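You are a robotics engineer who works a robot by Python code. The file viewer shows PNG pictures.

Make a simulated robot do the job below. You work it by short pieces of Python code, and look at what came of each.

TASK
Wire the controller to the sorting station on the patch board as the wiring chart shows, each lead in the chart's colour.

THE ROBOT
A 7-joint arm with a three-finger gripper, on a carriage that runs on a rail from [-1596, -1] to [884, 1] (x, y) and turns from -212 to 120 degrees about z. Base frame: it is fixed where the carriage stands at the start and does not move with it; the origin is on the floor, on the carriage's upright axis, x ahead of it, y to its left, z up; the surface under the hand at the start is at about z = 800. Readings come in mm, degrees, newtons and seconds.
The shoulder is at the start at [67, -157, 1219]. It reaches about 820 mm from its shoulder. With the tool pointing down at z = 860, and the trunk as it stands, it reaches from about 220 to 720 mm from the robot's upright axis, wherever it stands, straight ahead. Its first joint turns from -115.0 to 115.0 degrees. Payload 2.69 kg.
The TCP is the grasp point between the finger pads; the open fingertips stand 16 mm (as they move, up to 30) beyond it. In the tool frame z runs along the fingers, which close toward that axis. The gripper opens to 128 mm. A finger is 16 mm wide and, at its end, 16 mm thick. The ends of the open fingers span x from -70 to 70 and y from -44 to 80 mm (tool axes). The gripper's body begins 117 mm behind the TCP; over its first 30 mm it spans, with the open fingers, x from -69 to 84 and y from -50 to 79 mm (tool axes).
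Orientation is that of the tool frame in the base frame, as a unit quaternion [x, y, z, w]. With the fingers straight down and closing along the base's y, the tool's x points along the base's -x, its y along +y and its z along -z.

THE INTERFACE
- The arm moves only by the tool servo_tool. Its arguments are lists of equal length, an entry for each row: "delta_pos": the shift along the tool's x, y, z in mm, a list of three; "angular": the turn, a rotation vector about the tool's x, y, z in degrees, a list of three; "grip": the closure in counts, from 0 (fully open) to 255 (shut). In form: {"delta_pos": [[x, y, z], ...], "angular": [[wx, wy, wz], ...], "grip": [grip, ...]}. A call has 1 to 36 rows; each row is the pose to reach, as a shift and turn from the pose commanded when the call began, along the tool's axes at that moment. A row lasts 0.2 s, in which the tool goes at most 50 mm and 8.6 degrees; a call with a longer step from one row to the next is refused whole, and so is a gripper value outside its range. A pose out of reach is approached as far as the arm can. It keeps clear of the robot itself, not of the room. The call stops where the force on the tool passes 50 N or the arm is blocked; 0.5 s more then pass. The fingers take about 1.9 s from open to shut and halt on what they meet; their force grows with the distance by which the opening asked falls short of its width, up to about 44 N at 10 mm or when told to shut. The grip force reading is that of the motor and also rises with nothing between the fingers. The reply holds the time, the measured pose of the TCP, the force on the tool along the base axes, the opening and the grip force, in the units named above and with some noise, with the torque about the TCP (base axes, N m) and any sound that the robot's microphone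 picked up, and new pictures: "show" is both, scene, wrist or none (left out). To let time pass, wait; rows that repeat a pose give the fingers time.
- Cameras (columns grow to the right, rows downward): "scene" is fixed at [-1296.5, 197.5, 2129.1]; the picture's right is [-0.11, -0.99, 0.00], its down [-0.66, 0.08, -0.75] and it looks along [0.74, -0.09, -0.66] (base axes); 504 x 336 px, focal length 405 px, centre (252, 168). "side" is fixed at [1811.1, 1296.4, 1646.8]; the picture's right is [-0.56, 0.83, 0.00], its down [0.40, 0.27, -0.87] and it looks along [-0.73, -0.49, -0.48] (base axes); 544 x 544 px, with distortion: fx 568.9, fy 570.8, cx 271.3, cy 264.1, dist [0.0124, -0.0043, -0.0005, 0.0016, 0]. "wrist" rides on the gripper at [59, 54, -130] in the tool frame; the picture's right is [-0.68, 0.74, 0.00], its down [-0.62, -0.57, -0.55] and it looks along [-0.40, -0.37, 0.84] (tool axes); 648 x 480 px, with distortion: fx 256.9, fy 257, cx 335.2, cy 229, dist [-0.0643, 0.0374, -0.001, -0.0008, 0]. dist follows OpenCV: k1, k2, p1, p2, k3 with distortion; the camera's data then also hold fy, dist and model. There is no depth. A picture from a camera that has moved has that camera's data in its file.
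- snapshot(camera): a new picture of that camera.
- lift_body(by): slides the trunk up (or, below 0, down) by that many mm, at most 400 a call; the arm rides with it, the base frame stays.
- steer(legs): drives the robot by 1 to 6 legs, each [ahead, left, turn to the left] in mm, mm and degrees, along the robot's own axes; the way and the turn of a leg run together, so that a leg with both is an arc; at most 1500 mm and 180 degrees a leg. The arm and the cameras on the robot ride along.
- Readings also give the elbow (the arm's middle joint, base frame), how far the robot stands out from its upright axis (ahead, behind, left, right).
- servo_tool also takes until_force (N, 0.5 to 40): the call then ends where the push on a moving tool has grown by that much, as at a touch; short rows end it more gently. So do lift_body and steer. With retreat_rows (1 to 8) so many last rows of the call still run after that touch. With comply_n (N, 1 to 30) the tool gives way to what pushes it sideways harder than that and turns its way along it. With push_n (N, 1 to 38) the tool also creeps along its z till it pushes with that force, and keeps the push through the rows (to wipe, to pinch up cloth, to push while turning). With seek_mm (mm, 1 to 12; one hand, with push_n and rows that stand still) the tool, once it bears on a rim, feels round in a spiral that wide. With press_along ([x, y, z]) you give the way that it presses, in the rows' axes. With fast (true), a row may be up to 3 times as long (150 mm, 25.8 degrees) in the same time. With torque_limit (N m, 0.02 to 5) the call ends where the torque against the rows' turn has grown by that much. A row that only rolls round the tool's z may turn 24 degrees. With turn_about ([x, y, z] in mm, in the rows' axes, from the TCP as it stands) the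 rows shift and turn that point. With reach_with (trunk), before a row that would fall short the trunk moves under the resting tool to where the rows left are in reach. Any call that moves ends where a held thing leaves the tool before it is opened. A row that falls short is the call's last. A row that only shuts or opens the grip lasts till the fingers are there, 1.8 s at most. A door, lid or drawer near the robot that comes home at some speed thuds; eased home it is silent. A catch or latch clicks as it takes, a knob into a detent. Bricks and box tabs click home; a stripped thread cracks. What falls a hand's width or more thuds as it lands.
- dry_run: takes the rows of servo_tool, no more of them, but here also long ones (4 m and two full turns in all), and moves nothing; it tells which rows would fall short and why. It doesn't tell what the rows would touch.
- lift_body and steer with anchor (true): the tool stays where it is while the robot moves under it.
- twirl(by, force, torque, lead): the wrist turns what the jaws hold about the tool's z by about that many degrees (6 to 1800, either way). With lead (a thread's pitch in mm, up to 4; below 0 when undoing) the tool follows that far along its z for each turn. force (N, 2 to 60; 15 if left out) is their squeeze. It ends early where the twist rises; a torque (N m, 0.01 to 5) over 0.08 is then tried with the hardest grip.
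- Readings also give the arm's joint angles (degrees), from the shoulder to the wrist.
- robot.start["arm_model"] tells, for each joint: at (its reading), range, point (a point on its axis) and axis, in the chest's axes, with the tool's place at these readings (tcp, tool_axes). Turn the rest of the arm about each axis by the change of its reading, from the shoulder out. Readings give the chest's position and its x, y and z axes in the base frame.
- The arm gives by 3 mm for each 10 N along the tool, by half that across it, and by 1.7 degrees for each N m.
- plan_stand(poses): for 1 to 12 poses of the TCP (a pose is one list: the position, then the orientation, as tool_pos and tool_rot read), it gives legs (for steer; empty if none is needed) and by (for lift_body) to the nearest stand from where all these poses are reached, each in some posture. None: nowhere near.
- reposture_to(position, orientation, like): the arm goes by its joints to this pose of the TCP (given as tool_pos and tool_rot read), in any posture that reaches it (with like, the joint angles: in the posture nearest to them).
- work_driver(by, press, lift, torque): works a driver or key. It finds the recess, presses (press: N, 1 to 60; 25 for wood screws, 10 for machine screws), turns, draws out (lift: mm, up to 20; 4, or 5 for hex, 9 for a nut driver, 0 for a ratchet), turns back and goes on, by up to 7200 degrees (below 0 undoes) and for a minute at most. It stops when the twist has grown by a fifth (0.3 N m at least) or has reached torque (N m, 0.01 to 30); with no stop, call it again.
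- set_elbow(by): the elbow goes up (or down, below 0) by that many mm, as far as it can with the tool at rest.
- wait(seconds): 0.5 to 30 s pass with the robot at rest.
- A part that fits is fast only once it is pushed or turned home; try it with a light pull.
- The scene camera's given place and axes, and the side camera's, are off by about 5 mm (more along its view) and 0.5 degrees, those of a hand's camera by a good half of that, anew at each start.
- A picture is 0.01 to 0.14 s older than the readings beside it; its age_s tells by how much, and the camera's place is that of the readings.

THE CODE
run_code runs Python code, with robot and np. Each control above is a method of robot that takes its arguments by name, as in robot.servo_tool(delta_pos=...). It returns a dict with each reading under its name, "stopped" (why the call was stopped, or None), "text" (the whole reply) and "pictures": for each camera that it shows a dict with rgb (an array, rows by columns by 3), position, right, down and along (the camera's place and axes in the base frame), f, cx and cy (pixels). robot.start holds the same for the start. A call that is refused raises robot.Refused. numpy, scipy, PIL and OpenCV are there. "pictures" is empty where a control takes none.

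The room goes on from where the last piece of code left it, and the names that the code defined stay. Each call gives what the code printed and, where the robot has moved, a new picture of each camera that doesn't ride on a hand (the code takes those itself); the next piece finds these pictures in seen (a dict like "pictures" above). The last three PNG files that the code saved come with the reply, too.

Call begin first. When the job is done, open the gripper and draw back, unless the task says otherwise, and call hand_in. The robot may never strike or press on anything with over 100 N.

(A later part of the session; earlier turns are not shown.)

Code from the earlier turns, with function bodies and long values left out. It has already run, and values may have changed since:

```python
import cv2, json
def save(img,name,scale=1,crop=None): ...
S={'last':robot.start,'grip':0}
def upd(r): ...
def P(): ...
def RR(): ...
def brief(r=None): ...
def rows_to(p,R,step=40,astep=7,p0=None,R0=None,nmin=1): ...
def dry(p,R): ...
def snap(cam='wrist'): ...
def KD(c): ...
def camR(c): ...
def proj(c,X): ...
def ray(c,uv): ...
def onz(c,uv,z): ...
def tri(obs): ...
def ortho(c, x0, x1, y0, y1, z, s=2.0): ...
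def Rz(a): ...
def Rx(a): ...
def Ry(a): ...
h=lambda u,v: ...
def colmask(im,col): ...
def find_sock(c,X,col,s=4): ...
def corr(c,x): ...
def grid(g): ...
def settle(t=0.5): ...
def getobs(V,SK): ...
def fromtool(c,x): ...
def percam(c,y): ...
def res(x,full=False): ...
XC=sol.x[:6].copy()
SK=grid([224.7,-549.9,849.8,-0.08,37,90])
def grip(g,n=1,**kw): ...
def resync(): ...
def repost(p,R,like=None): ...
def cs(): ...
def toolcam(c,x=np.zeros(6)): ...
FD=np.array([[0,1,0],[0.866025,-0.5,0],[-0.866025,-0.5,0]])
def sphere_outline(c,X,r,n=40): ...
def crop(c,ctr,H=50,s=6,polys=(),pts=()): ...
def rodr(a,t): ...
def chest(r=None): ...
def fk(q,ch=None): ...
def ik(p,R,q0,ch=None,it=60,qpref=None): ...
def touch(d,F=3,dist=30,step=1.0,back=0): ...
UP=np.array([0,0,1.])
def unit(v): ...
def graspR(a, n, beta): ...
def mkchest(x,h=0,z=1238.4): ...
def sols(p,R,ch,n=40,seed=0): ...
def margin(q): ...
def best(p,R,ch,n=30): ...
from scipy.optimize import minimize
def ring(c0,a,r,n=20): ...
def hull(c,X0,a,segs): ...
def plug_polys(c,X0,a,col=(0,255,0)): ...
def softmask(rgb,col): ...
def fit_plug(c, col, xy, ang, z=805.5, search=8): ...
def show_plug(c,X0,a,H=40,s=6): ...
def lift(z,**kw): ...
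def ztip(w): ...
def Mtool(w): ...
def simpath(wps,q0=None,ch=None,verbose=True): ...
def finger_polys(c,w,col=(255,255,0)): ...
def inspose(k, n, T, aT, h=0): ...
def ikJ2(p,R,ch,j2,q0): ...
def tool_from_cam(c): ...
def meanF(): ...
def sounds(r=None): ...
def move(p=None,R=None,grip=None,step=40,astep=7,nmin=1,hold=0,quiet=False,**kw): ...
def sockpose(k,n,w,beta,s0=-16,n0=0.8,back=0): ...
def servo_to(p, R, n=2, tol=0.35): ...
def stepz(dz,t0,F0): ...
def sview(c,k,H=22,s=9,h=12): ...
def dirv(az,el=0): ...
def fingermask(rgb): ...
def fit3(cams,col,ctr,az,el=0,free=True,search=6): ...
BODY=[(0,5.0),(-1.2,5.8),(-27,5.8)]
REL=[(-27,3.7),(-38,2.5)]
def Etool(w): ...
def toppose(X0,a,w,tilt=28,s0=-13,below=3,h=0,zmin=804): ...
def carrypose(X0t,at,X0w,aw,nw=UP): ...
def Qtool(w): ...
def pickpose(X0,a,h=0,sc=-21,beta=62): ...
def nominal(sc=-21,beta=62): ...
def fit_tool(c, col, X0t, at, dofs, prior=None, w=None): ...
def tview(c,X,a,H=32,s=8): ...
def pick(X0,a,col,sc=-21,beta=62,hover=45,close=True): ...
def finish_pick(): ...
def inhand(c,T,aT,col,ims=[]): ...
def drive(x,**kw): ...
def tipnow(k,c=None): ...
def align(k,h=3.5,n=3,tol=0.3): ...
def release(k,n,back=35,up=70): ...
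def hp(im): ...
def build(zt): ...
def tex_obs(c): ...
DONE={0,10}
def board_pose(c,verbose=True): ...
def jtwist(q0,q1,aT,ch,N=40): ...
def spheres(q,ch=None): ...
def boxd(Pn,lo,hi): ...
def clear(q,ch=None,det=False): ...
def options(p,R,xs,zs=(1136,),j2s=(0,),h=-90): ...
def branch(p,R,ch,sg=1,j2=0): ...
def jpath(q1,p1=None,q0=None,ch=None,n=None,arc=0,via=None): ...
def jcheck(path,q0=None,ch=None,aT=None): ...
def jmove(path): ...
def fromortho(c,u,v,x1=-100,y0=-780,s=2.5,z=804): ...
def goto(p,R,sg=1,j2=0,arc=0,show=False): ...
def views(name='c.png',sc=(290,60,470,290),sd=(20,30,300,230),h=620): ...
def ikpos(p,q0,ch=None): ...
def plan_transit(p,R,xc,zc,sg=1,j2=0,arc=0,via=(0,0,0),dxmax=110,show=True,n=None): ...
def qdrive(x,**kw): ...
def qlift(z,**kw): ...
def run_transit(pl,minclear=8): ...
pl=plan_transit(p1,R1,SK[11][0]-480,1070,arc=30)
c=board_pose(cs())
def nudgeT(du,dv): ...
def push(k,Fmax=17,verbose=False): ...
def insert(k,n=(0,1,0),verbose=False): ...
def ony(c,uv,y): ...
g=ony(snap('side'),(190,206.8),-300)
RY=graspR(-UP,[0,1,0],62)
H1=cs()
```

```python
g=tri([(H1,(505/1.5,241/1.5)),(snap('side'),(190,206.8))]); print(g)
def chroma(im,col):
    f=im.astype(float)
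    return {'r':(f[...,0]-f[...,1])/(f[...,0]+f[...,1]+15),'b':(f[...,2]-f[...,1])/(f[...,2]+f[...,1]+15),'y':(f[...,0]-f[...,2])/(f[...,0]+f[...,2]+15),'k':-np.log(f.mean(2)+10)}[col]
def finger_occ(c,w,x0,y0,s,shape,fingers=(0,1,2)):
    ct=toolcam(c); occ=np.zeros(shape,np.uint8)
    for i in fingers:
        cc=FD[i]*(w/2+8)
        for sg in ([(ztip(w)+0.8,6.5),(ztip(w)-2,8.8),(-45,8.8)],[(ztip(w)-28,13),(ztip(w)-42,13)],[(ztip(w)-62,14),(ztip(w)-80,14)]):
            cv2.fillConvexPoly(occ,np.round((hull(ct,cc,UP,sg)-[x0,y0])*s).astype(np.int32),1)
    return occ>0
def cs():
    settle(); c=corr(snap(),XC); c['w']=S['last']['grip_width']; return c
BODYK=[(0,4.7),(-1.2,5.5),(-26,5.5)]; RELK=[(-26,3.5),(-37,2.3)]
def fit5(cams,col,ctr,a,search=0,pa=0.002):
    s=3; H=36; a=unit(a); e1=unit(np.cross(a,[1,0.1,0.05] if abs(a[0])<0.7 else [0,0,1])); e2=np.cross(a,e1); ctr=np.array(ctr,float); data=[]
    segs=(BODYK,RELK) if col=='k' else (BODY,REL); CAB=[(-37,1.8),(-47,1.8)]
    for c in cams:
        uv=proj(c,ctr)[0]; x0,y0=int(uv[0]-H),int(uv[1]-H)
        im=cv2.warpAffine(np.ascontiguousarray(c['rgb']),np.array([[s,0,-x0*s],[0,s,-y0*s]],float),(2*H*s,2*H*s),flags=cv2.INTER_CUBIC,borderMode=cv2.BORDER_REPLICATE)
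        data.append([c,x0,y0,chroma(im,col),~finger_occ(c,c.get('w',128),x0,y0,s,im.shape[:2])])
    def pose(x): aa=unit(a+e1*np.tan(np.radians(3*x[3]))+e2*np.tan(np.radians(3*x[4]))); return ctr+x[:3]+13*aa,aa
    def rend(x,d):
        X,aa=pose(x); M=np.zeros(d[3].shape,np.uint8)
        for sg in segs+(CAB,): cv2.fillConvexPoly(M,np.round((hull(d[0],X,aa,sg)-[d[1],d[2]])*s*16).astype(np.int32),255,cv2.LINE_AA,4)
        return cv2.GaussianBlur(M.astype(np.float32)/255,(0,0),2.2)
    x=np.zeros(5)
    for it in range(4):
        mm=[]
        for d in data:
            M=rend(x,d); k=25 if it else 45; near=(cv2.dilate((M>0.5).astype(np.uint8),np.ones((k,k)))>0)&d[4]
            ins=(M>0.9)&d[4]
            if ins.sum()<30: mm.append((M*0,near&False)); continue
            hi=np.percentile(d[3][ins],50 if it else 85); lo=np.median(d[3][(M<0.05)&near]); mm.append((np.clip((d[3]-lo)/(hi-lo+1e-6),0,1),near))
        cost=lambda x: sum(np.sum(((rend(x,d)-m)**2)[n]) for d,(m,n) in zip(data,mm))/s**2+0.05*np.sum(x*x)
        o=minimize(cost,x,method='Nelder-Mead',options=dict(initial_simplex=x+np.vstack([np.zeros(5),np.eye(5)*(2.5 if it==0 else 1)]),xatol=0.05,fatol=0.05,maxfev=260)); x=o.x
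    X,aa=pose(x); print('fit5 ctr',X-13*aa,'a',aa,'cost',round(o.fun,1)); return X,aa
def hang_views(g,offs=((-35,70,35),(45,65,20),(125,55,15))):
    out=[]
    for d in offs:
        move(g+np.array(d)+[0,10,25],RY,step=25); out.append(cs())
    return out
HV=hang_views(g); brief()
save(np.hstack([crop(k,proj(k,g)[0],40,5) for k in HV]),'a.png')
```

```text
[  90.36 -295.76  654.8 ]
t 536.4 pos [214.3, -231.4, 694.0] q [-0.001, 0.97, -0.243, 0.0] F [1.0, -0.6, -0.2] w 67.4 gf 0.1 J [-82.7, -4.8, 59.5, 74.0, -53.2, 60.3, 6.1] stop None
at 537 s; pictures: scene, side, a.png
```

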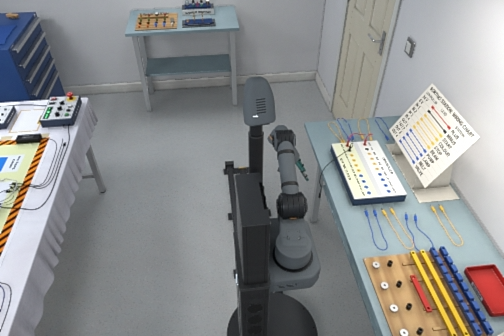

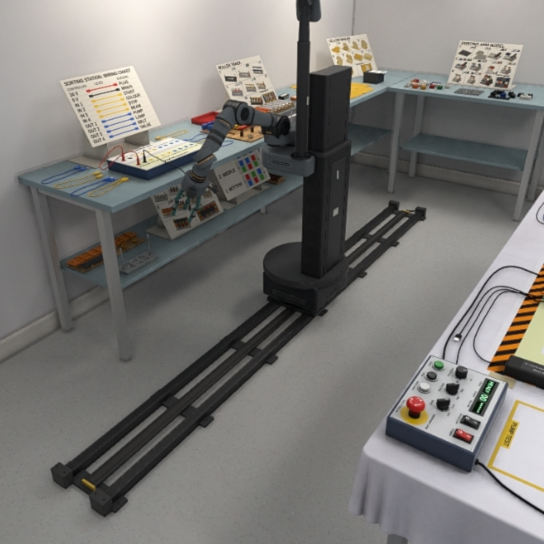

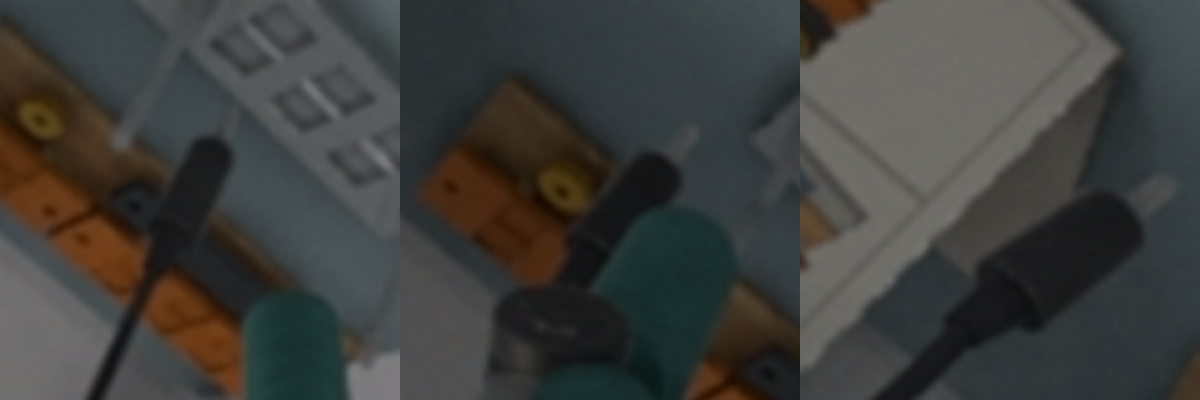

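```python
def uncrop(c,g,uv,H=40,s=5):
    ctr=proj(c,g)[0]; return np.array([int(round(ctr[0]-H))+uv[0]/s,int(round(ctr[1]-H))+uv[1]/s])
tip=tri([(HV[0],uncrop(HV[0],g,(232,108))),(HV[1],uncrop(HV[1],g,(296,128))),(HV[2],uncrop(HV[2],g,(370,181)))])
rear=tri([(HV[0],uncrop(HV[0],g,(153,270))),(HV[2],uncrop(HV[2],g,(160,325)))])
a=unit(tip-rear); print(tip,rear,np.linalg.norm(tip-rear),a); X0=tip-13*a
X1,a1=fit5([H1]+HV,'k',X0-13*a,a)
save(np.vstack([np.hstack([crop(k,proj(k,g)[0],40,5,plug_polys(k,X,aa)) for k in HV]) for X,aa in ((X0,a),(X1,a1))]),'a.png')
```

```text
[  95.92 -311.44  615.54] [  95.23 -310.48  665.32] 49.79365999796349 [ 0.01 -0.02 -1.  ]
fit5 ctr [  95.69 -311.71  643.32] a [-0.02  0.04 -1.  ] cost 262.6
at 537 s; pictures: a.png
```

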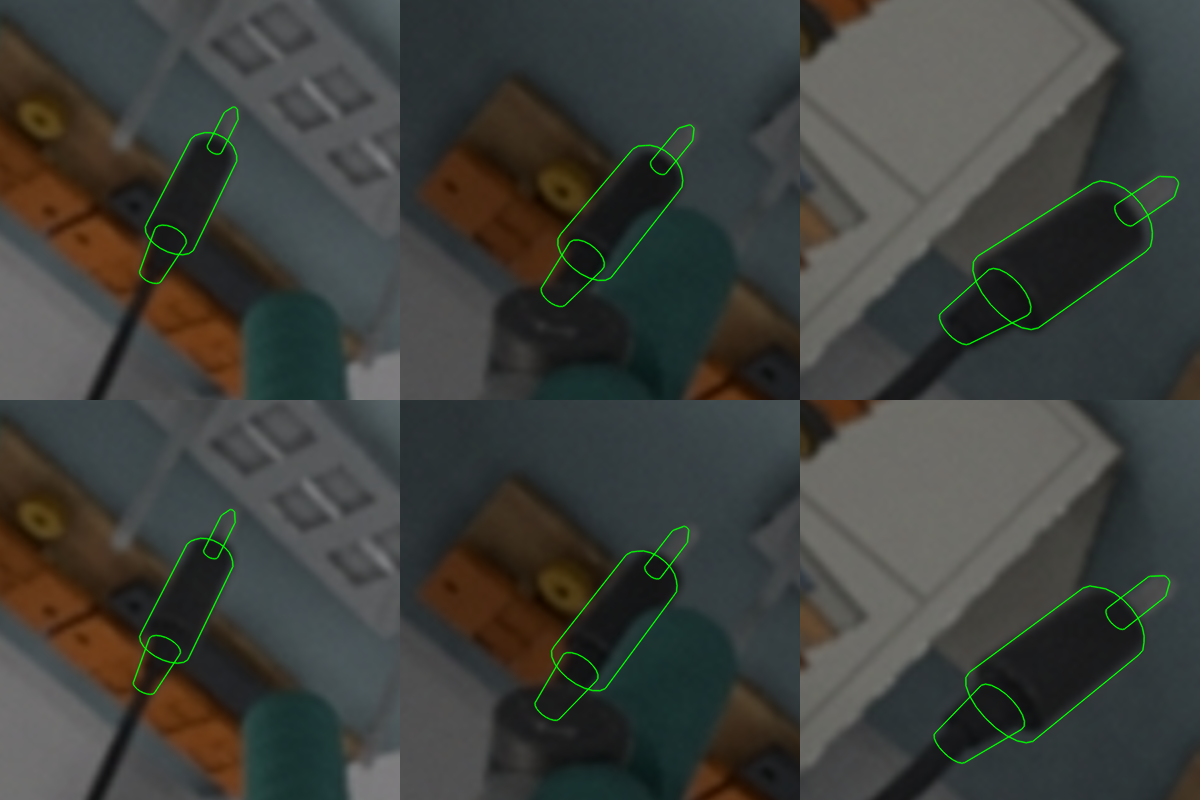

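```python
def hang_pick(X0,a,col,sc=-20,n0=0.5,beta=62,lean=(0,1,0)):
    R=graspR(a,lean,beta); n=unit(np.array(lean,float)-a*np.dot(a,lean)); b=np.radians(beta)
    aT=np.array([0,np.cos(b),np.sin(b)]); nT=np.array([0,np.sin(b),-np.cos(b)])
    p=X0+a*sc+n*n0-R.apply(Qtool(14)); Tn=Qtool(14)+aT*(13-sc)-nT*n0
    move(p+n*45,R,grip=203,step=25); 
    r=move(p+n*12,step=12,until_force=4); c=cs()
    tp,tR=tool_from_cam(c); d=p+n*12-tp; print('pose err',d)
    r=move(p+d*0.7,step=5,until_force=4); c0=cs()
    grip(218); settle(); grip(255); print('w',S['last']['grip_width'],S['last']['grip_force']); c=cs()
    S['T']=Tn; S['aT']=aT
    return inhand(c,Tn,aT,col,[tview(c0,Tn-13*aT,aT)])
c=hang_pick((X0+X1)/2,np.array([0,0,-1.]),'k'); brief()
```

```text
pose err [-0.34  0.84 -0.65]
w 13.5 44.0
in hand: along, n, pitch/2 [-1.12  0.59 -0.44] 11.6
T [ 0.    8.01 53.22] beta 61.12104854545401
t 552.8 pos [95.6, -292.5, 666.7] q [-0.001, 0.97, -0.243, 0.001] F [0.2, 0.1, 0.4] w 13.5 gf 43.6 J [-71.9, -9.6, 48.8, 112.3, -74.2, 36.0, 42.5] stop None
at 553 s; pictures: scene, side, a.png
```

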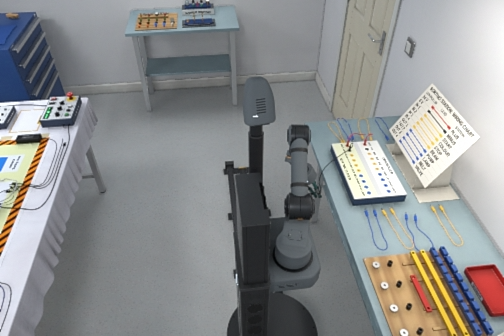

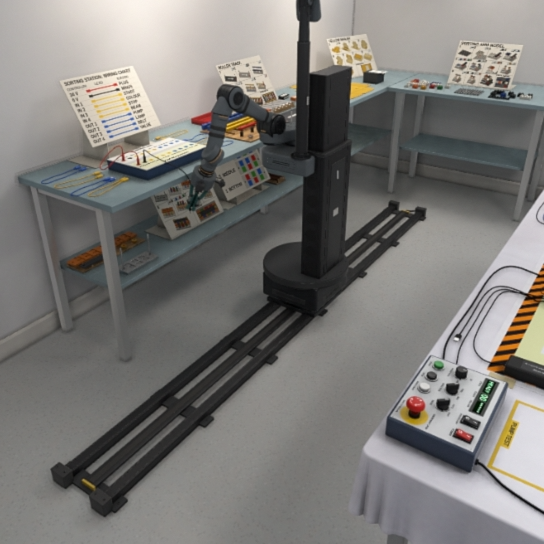

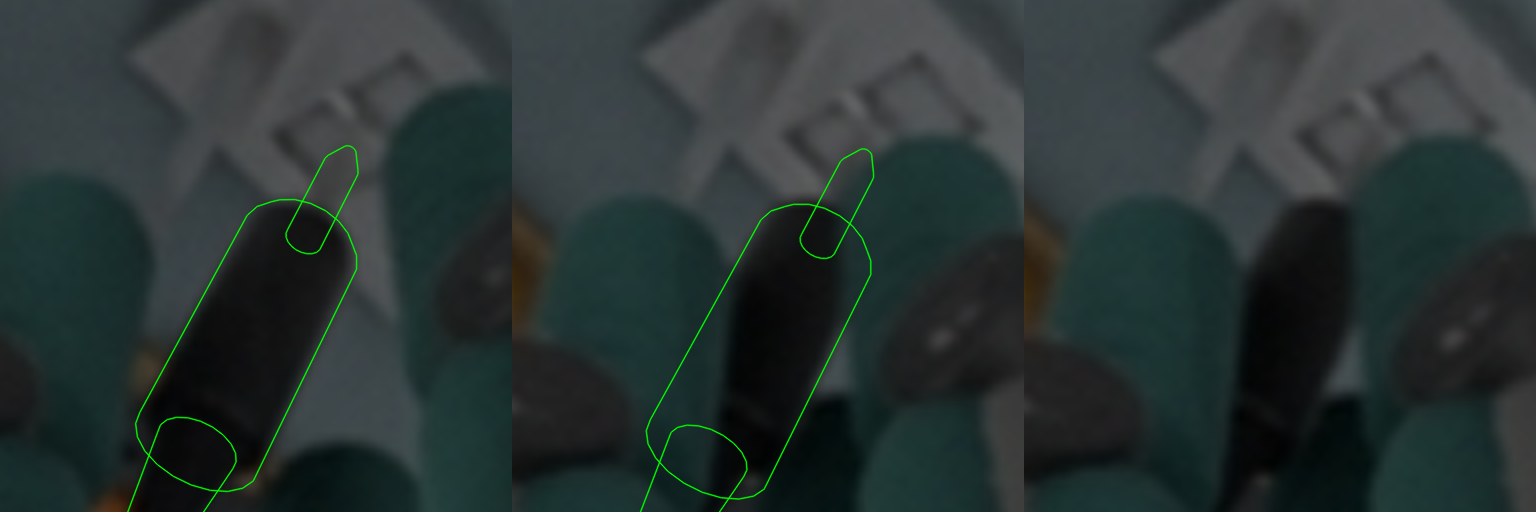

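```python
S['T']=Qtool(14)+nominal()[1]*33-np.array([0,0.883,-0.469])*0.2; S['aT']=nominal()[1]; print(S['T'])
move(S['cp']+[0,30,50],step=15,until_force=5); move(S['cp']+[0,15,60],step=25); qlift(1070); move([S['cp'][0],-265,1010],step=25); brief()
views('b.png',sd=(60,60,300,260),sc=(290,80,430,220),h=500)
move([90,-480,1010],step=25); brief(); c=board_pose(cs())
views(sd=(60,60,300,260),sc=(290,80,430,220),h=500); save(c['rgb'],'a.png',1.3)
```

```text
[ 0.    7.82 54.6 ]
t 562.4 pos [94.3, -263.4, 1010.4] q [-0.001, 0.97, -0.242, 0.001] F [0.2, 0.1, -0.2] w 13.5 gf 44.1 J [-78.2, -4.9, 17.1, 100.7, -52.4, 73.6, -12.3] stop None
t 565.3 pos [89.3, -481.0, 1009.9] q [0.0, 0.97, -0.242, 0.0] F [0.1, 0.7, -1.1] w 13.5 gf 44.3 J [-59.2, -0.3, 31.1, 77.6, -47.4, 69.8, -37.7] stop None
board 11 44 corr [-0.21  1.44 -0.36  0.06 -0.04  0.02] rms 0.06
at 567 s; pictures: scene, side, b.png, c.png, a.png
```

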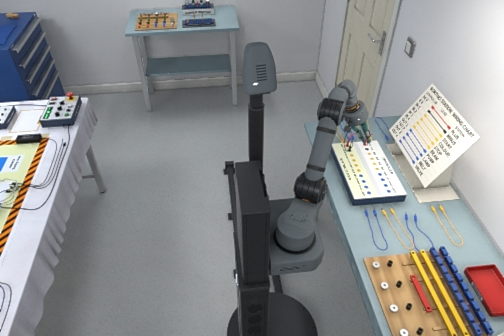

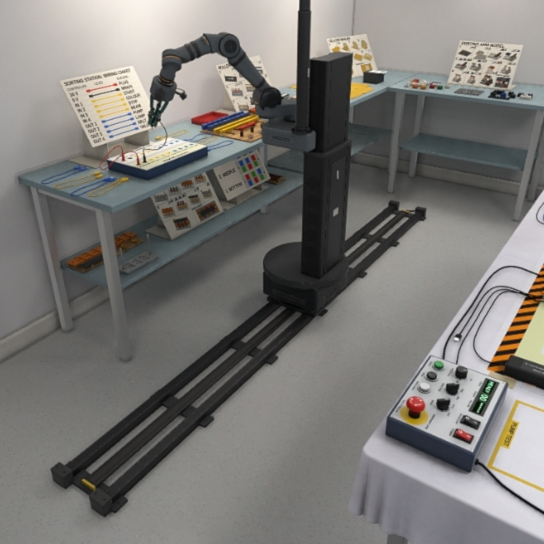

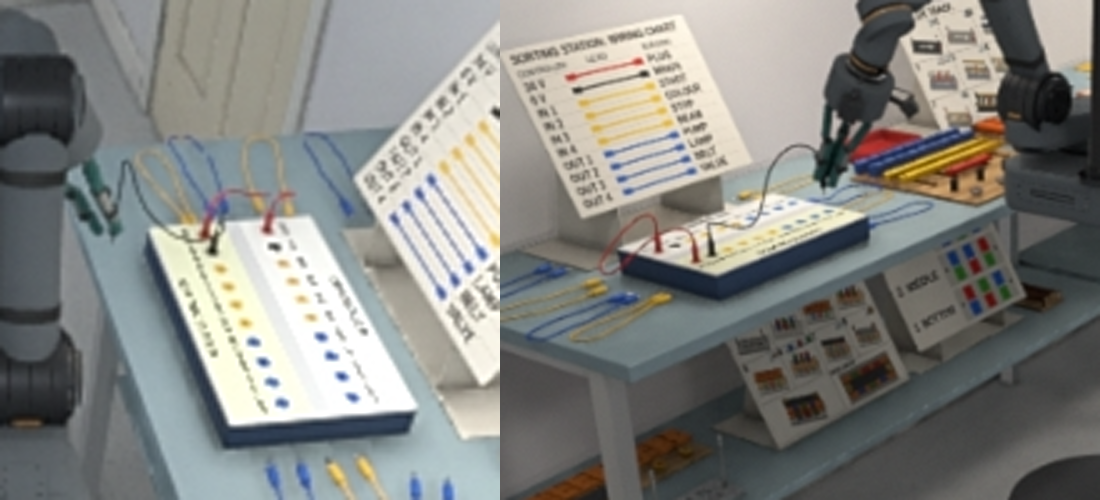

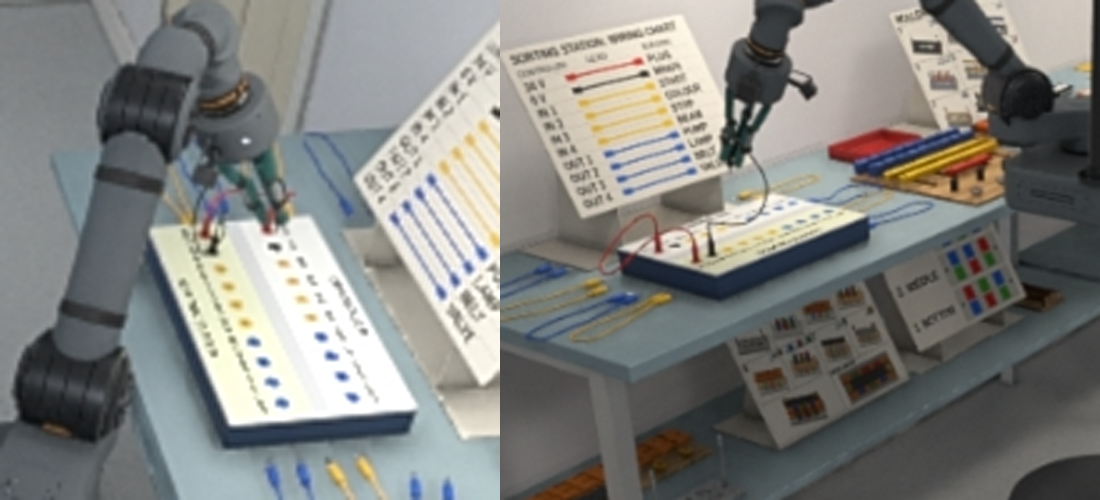

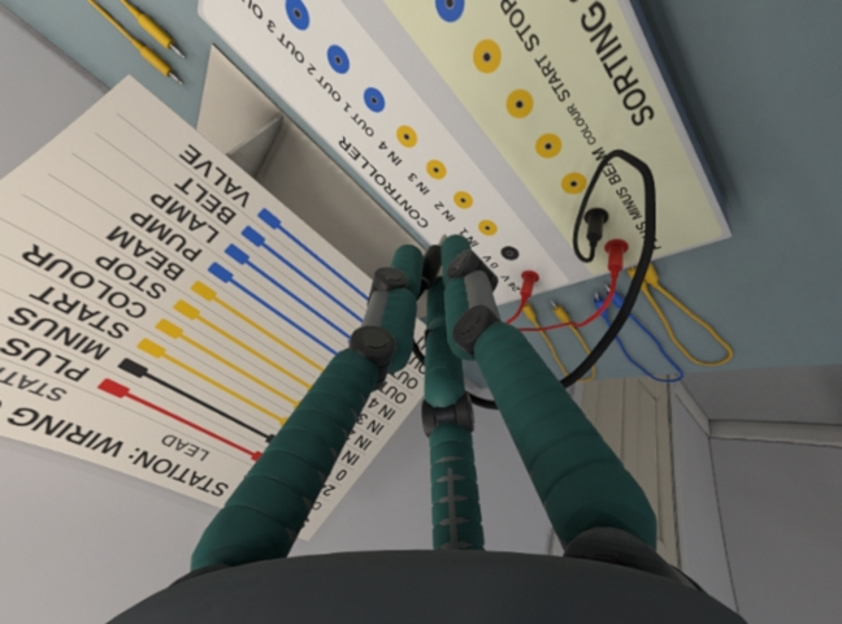

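```python
move([110,-570,1020],step=25); qdrive(-290); move([290,-560,1020],step=25); views('b.png',sd=(60,60,300,260),sc=(290,80,430,220),h=500)
p,R=inspose(1,[0,1,0],S['T'],S['aT'],100); move(p,R,step=20); move(p+[-10,0,-60],step=20); c=board_pose(cs()); brief()
views(sd=(60,60,300,260),sc=(290,80,430,220),h=500); save(np.hstack([cv2.resize(c['rgb'],(691,512)),tview(c,S['T']-13*S['aT'],S['aT'])]),'a.png')
```

```text
STOP/DEV None 57.4 0.0 ['out of reach, approached as far as the arm can: row 1 (row 1: the arm is stretched; short by 10.0 mm and 0.0 degrees)']
board 4 24 corr [-0.4   2.02  0.74 -0.03 -0.   -0.  ] rms 0.07
t 577.5 pos [176.5, -530.4, 943.3] q [0.0, 0.97, -0.242, -0.001] F [-0.7, 0.3, 0.4] w 13.5 gf 44.1 J [-49.1, -6.7, 37.1, 83.3, -46.6, 55.6, -29.7] stop None
at 577 s; pictures: scene, side, b.png, c.png, a.png
```

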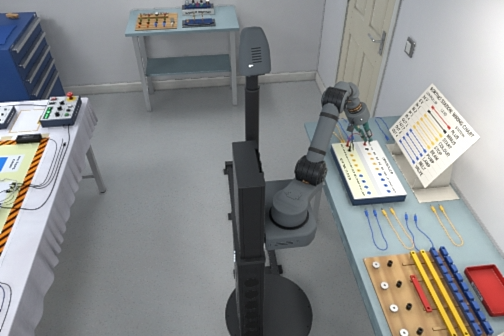

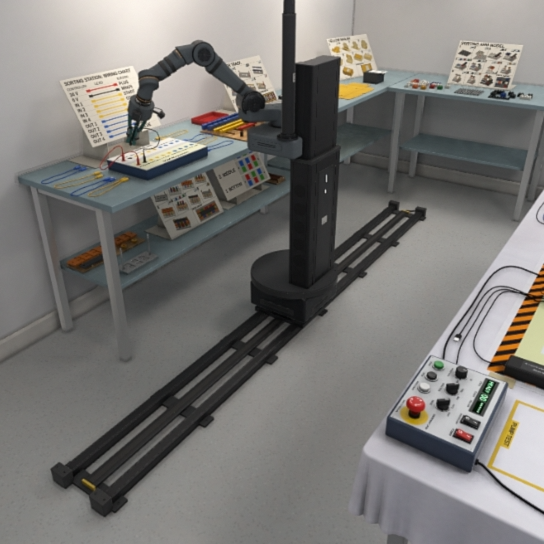

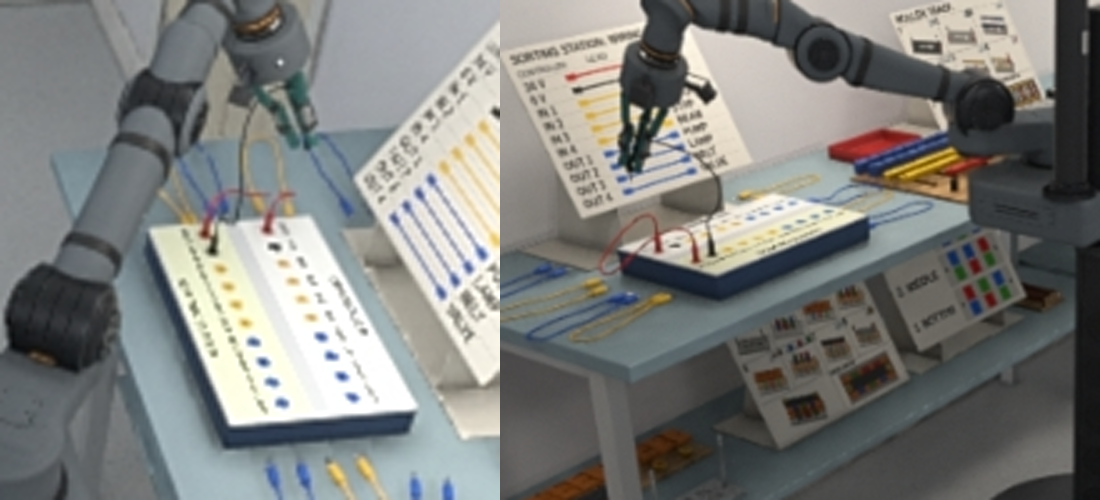

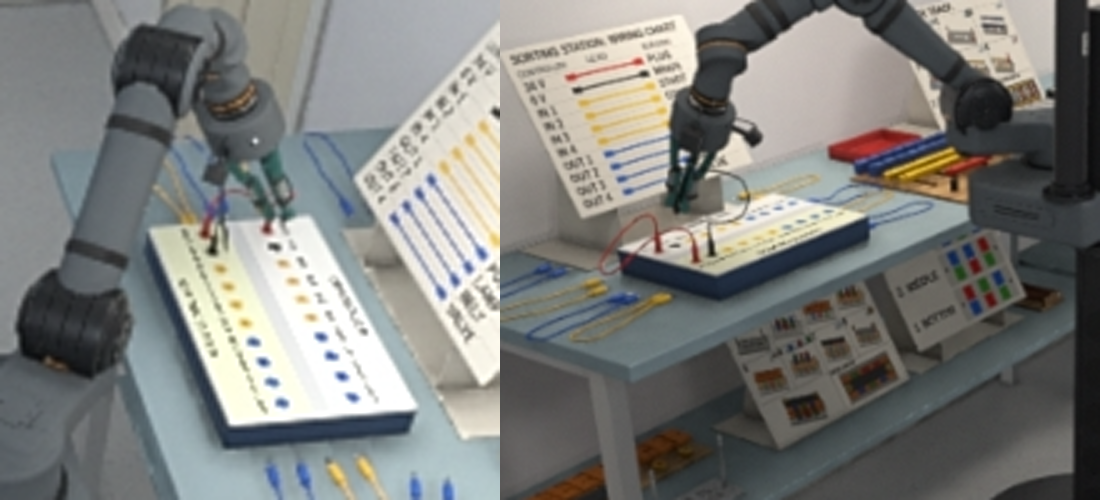

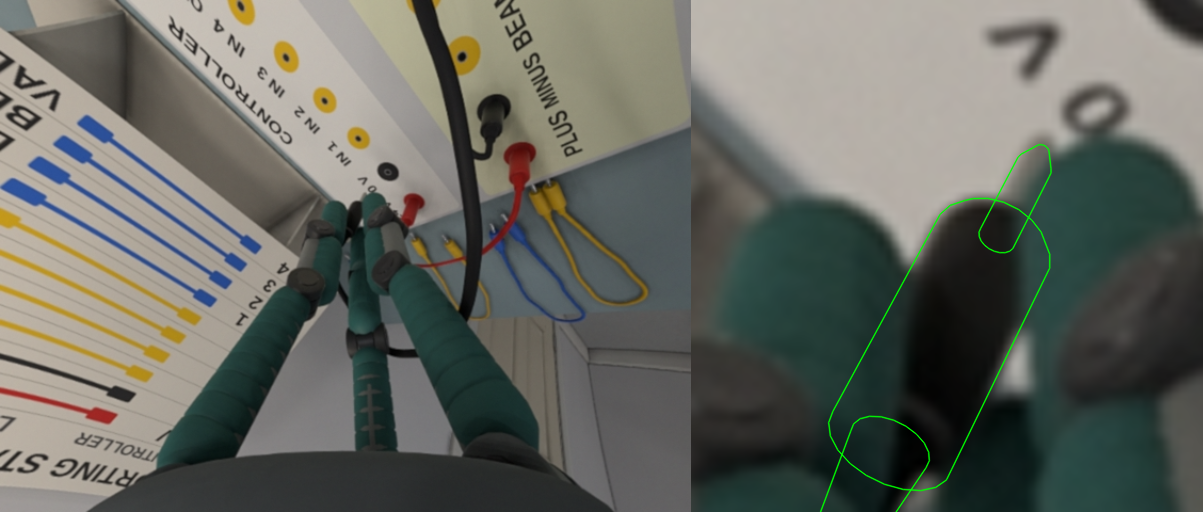

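```python
nudgeT(0.1,-0.6)
insert(1); brief(); move(S['cp']+[-30,40,60],step=20,until_force=4); c=board_pose(cs()); save(c['rgb'],'b.png',1.3); views(sd=(60,90,220,210),sc=(300,95,420,215),h=560)
```

```text
T [ 0.    7.95 55.59]
aligned [0.72 0.41 3.41] nb 23
code2:68: RuntimeWarning: overflow encountered in cast
  return cv2.remap(np.ascontiguousarray(c['rgb']),u.reshape(X.shape).astype(np.float32),v.reshape(X.shape).astype(np.float32),cv2.INTER_CUBIC)
[  0.5  -0.9 -12.8] F[-0.7 -0.5  9.2] 
[  0.5  -1.  -14.5] F[-0.8 -1.   9. ] ['heard: snap']
[  0.5  -1.  -14.5] F[-1.1  0.9 13.5] 
[  0.5  -1.1 -14.5] F[-1.5  1.1 17. ] 
[  0.5  -1.2 -14.5] F[-1.4 -0.3 20.1] 
result stop snap True w 13.5
rest [ 1.57 -1.46  5.14]
t 606.6 pos [186.9, -496.7, 957.4] q [-0.002, 0.97, -0.242, 0.003] F [-0.1, 0.4, -0.4] w 23.6 gf 0.0 J [-50.7, -8.9, 33.7, 86.4, -47.6, 57.7, -26.7] stop None
board 7 39 corr [-0.18  0.91  1.73  0.01 -0.05 -0.08] rms 0.06
at 611 s; pictures: scene, side, a.png, b.png, c.png
```

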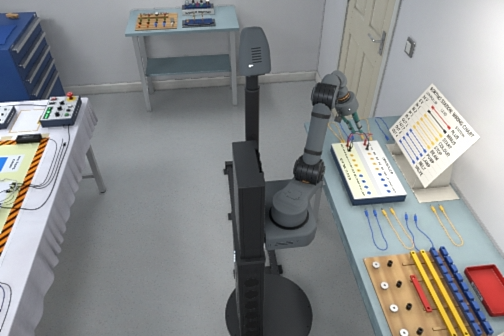

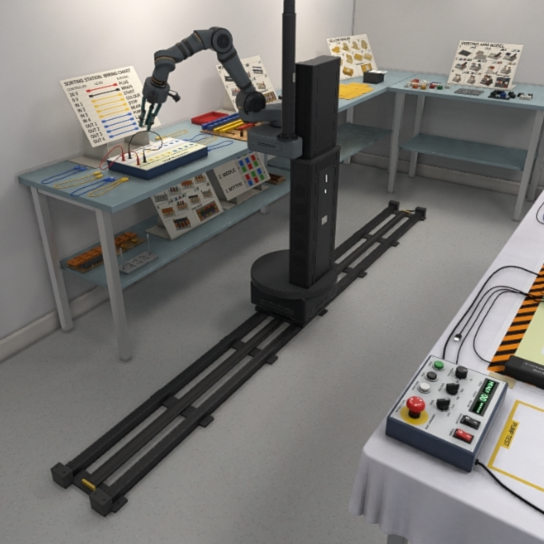

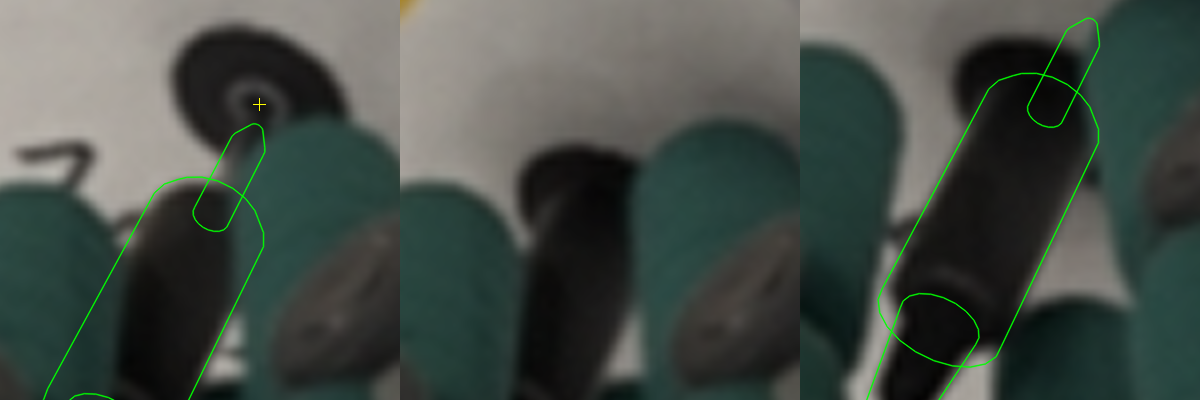

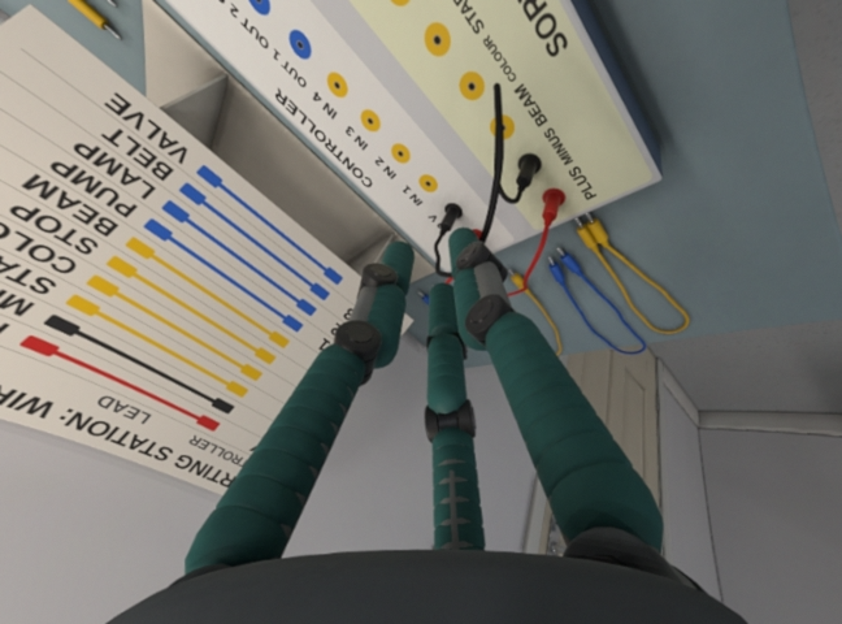

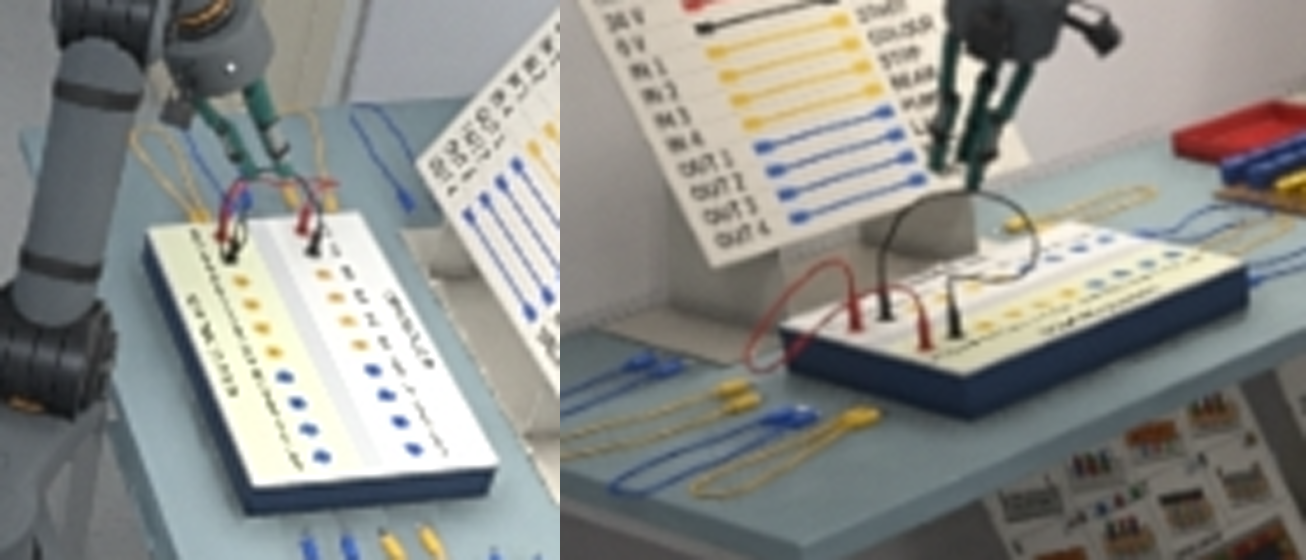

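```python
q=tri([(c,(497/1.3,85/1.3)),(snap('side'),(60+477/4.667,90+245/4.667))]); print(q)
def tipmove(X,R=None,**kw):
    R=S['cR'] if R is None else R
    return move(np.array(X,float)-R.apply([0,0,28]),R,**kw)
tipmove([40,-480,1010],grip=225); tipmove([40,-480,908])
r=tipmove([170,-480,908],step=10,until_force=3); r=tipmove([265,-490,915],step=10,until_force=3)
views('b.png',sd=(60,90,220,210),sc=(300,95,420,215),h=500)
tipmove([265,-470,1020],step=20,until_force=3); tipmove([170,-450,1020]); c=cs()
views(sd=(60,90,220,210),sc=(300,95,420,215),h=500); save(c['rgb'],'a.png',1.2)
```

```text
[ 112.37 -408.89  927.88]
STOP/DEV stopped in row 4: the force on the tool changed by as much as was asked; the commanded pose now lies on the row's line, as far along as the tool got 74.6 0.2 []
STOP/DEV stopped in row 1: the force on the tool changed by as much as was asked; the commanded pose now lies on the row's line, as far along as the tool got 131.5 0.2 []
at 624 s; pictures: scene, side, b.png, c.png, a.png
```

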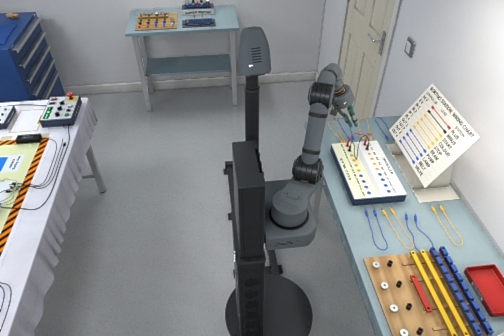

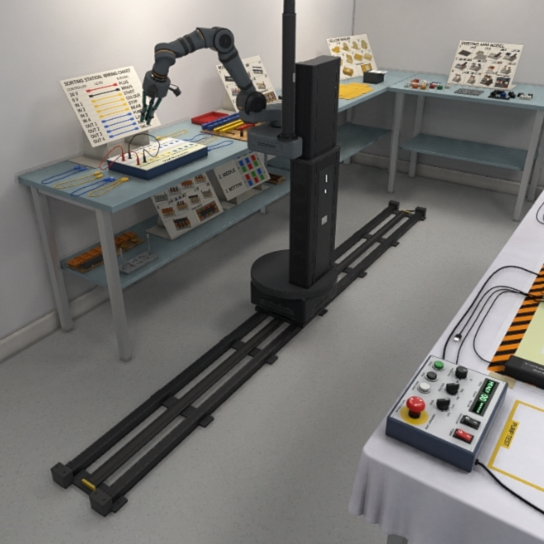

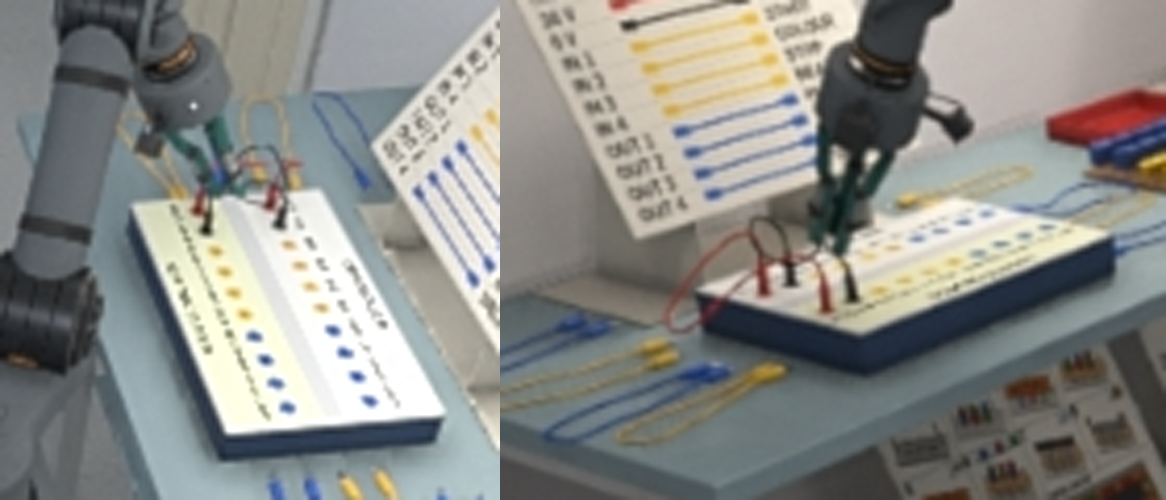

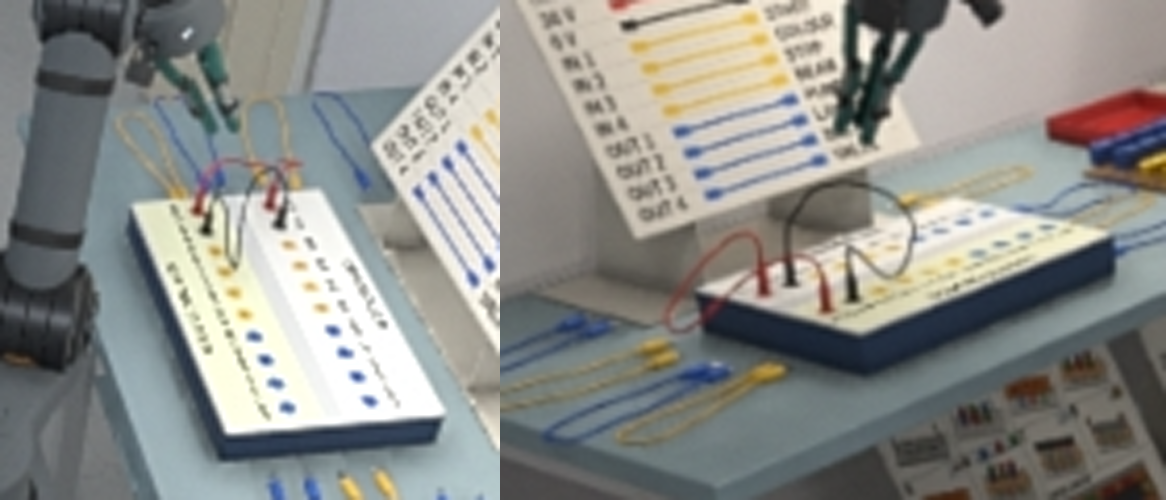

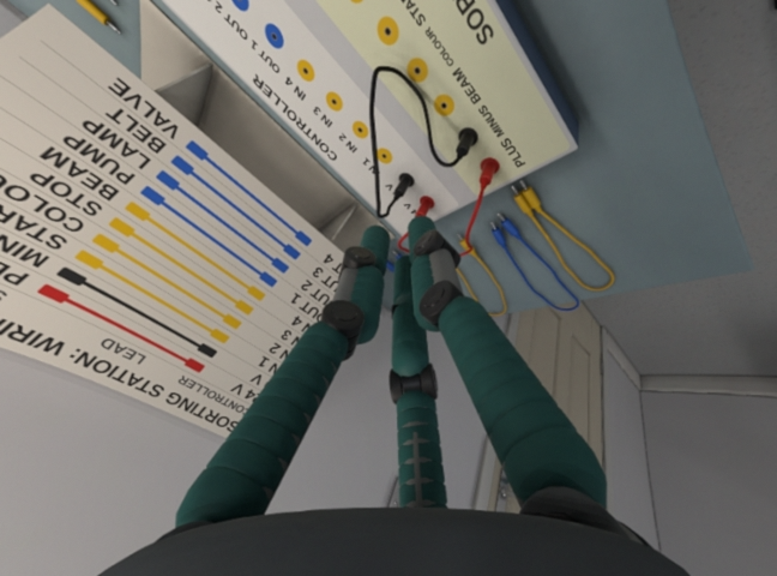

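```python
move([120,-420,1010],RY,grip=100); cA=board_pose(cs()); move([200,-470,1010]); cB=board_pose(cs())
save(np.hstack([cA['rgb'][0:300,200:520],cB['rgb'][0:300,150:470]]),'a.png',2.4)
```

```text
board 10 51 corr [-0.84  0.39  0.46  0.06  0.01  0.02] rms 0.05
board 5 26 corr [ 0.3   1.1  -0.57  0.1   0.   -0.06] rms 0.05
at 627 s; pictures: scene, side, a.png
```

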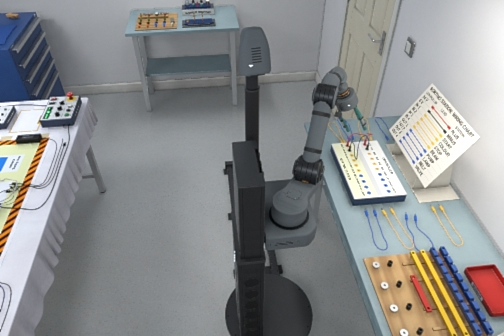

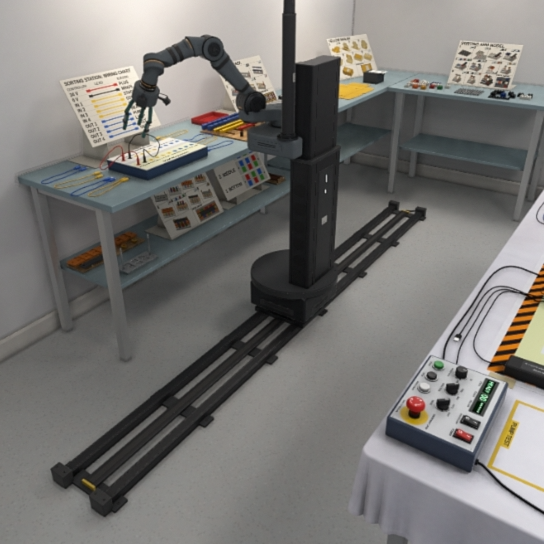

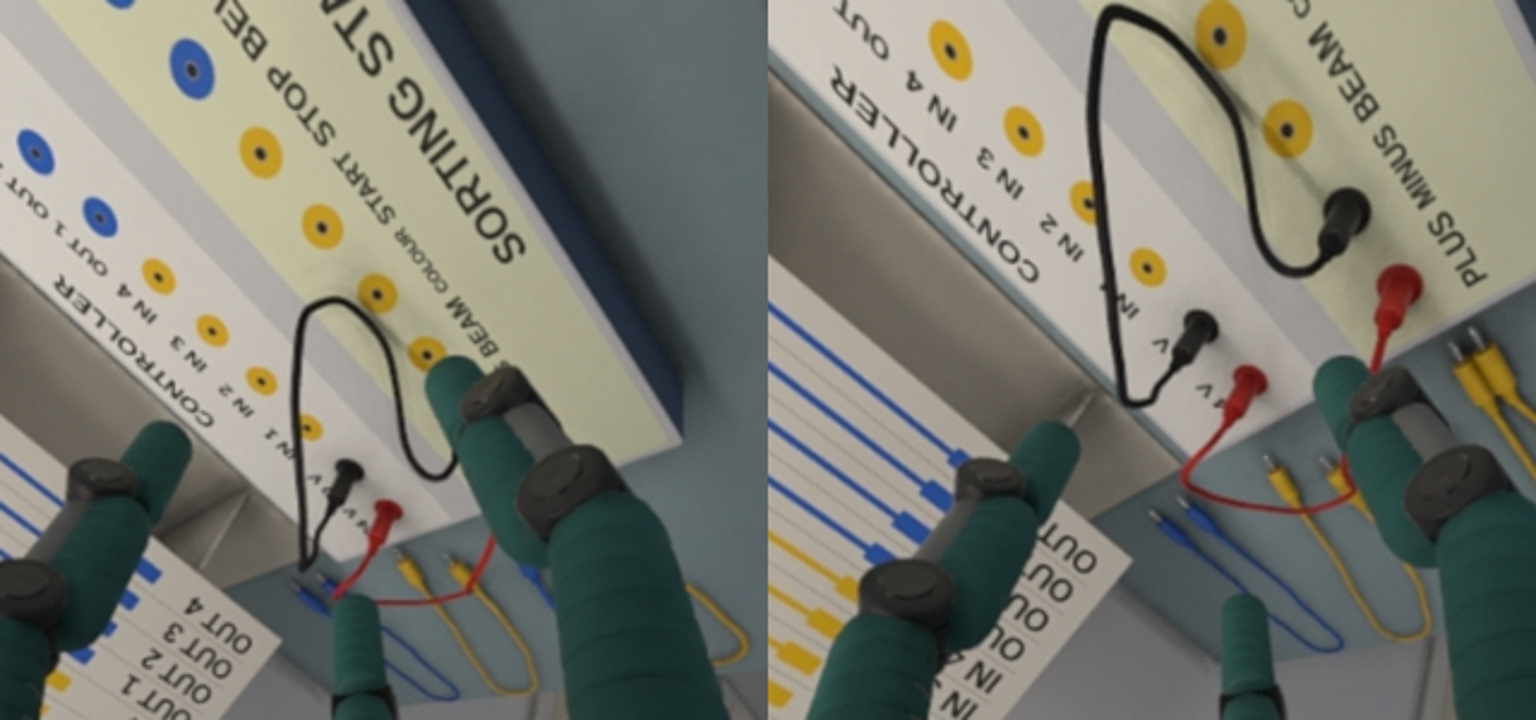

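```python
def resample(pl,n=60):
    pl=np.array(pl,float); d=np.r_[0,np.cumsum(np.linalg.norm(np.diff(pl,axis=0),axis=1))]; t=np.linspace(0,d[-1],n)
    return np.array([np.interp(t,d,pl[:,i]) for i in range(pl.shape[1])]).T
def cable3d(cA,pA,cB,pB,n=80):
    A=ray(cA,resample(pA,n)); B=ray(cB,resample(pB,n)); oA=np.array(cA['position']); oB=np.array(cB['position'])
    N=np.cross(A[:,None],B[None]); D=np.abs(N@(oB-oA))/np.linalg.norm(N,axis=2)
    C=np.full((n,n),1e9); C[0,0]=0; pr={}
    for i in range(n):
        for j in range(n):
            if i==j==0: continue
            o=[(C[i-a,j-b]+pen,(i-a,j-b)) for a,b,pen in ((1,1,0),(1,0,0.6),(0,1,0.6)) if i>=a and j>=b]; v,k=min(o); C[i,j]=v+D[i,j]; pr[i,j]=k
    k=(n-1,n-1); out=[]; ra=resample(pA,n); rb=resample(pB,n)
    while k!=(0,0): out.append(tri([(cA,ra[k[0]]),(cB,rb[k[1]])])); k=pr[k]
    return np.array(out[::-1])
pA=np.array([(335,505),(305,570),(300,480),(295,400),(300,330),(310,305),(335,298),(365,313),(392,360),(402,430),(420,470),(440,478),(457,455)])/2.4+[200,0]
pB=np.array([(1182,362),(1160,392),(1130,403),(1115,320),(1098,200),(1093,110),(1100,30),(1112,10),(1150,25),(1200,65),(1235,115),(1250,190),(1262,245),(1290,273),(1325,257)])/2.4+[150-320,0]
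cb=cable3d(cA,pA,cB,pB); rs=resample(cv2.blur(cb,(1,5),borderType=cv2.BORDER_REPLICATE),21); print(np.round(rs)); print(np.linalg.norm(np.diff(rs,axis=0),axis=1).sum())
```

```text
[[ 190. -551.  887.]
 [ 188. -546.  904.]
 [ 183. -538.  920.]
 [ 178. -528.  934.]
 [ 170. -516.  946.]
 [ 159. -503.  950.]
 [ 147. -490.  953.]
 [ 134. -477.  951.]
 [ 121. -468.  946.]
 [ 109. -464.  932.]
 [  99. -460.  918.]
 [  94. -461.  900.]
 [  96. -464.  882.]
 [ 102. -468.  865.]
 [ 116. -469.  856.]
 [ 134. -468.  861.]
 [ 150. -472.  869.]
 [ 165. -476.  878.]
 [ 173. -472.  893.]
 [ 181. -462.  903.]
 [ 189. -461.  886.]]
359.31017663134355
at 627 s; pictures: none, as the robot has not moved
```

```python
def cable_grab(Q,t,R0,g_open=170,g_shut=243,depth=17):
    tt=R0.inv().apply(t); ang=np.degrees(np.arctan2(tt[1],tt[0])); ang=(ang+30)%60-30
    R=R0*Rz(ang); p=np.array(Q,float)-R.apply([0,0,depth])
    move(p-R.apply([0,0,50]),R,grip=g_open,step=25); r=move(p,step=10,until_force=3)
    grip(g_shut); print('cable grip',S['last']['grip_width'],S['last']['grip_force'],ang); return R
Q=rs[8]; R=cable_grab(Q,unit(rs[9]-rs[7]),RY); c1=cs()
off=S['cp']-Q
for X in ([150,-480,985],[195,-490,995],[250,-495,975],[295,-500,925]):
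    r=move(np.array(X)+off,step=12,until_force=3)
    if r.get('bad'): break
brief(); views('b.png',sd=(60,90,220,210),sc=(300,95,420,215),h=450)
grip(150); move(S['cp']-R.apply([0,0,70]),step=15,until_force=3); settle(1)
views(sd=(60,90,220,210),sc=(300,95,420,215),h=450)
```

```text
cable grip 6.9 3.9 -19.965625779194255
t 643.3 pos [296.5, -491.8, 940.0] q [-0.167, 0.956, -0.239, -0.04] F [-0.1, -0.2, 0.8] w 6.4 gf 2.5 J [-58.2, -5.9, 59.8, 38.0, -50.9, 84.4, -63.8] stop None
STOP/DEV stopped in row 4: the force on the tool changed by as much as was asked; the commanded pose now lies on the row's line, as far along as the tool got 23.9 0.5 []
at 648 s; pictures: scene, side, b.png, c.png
```

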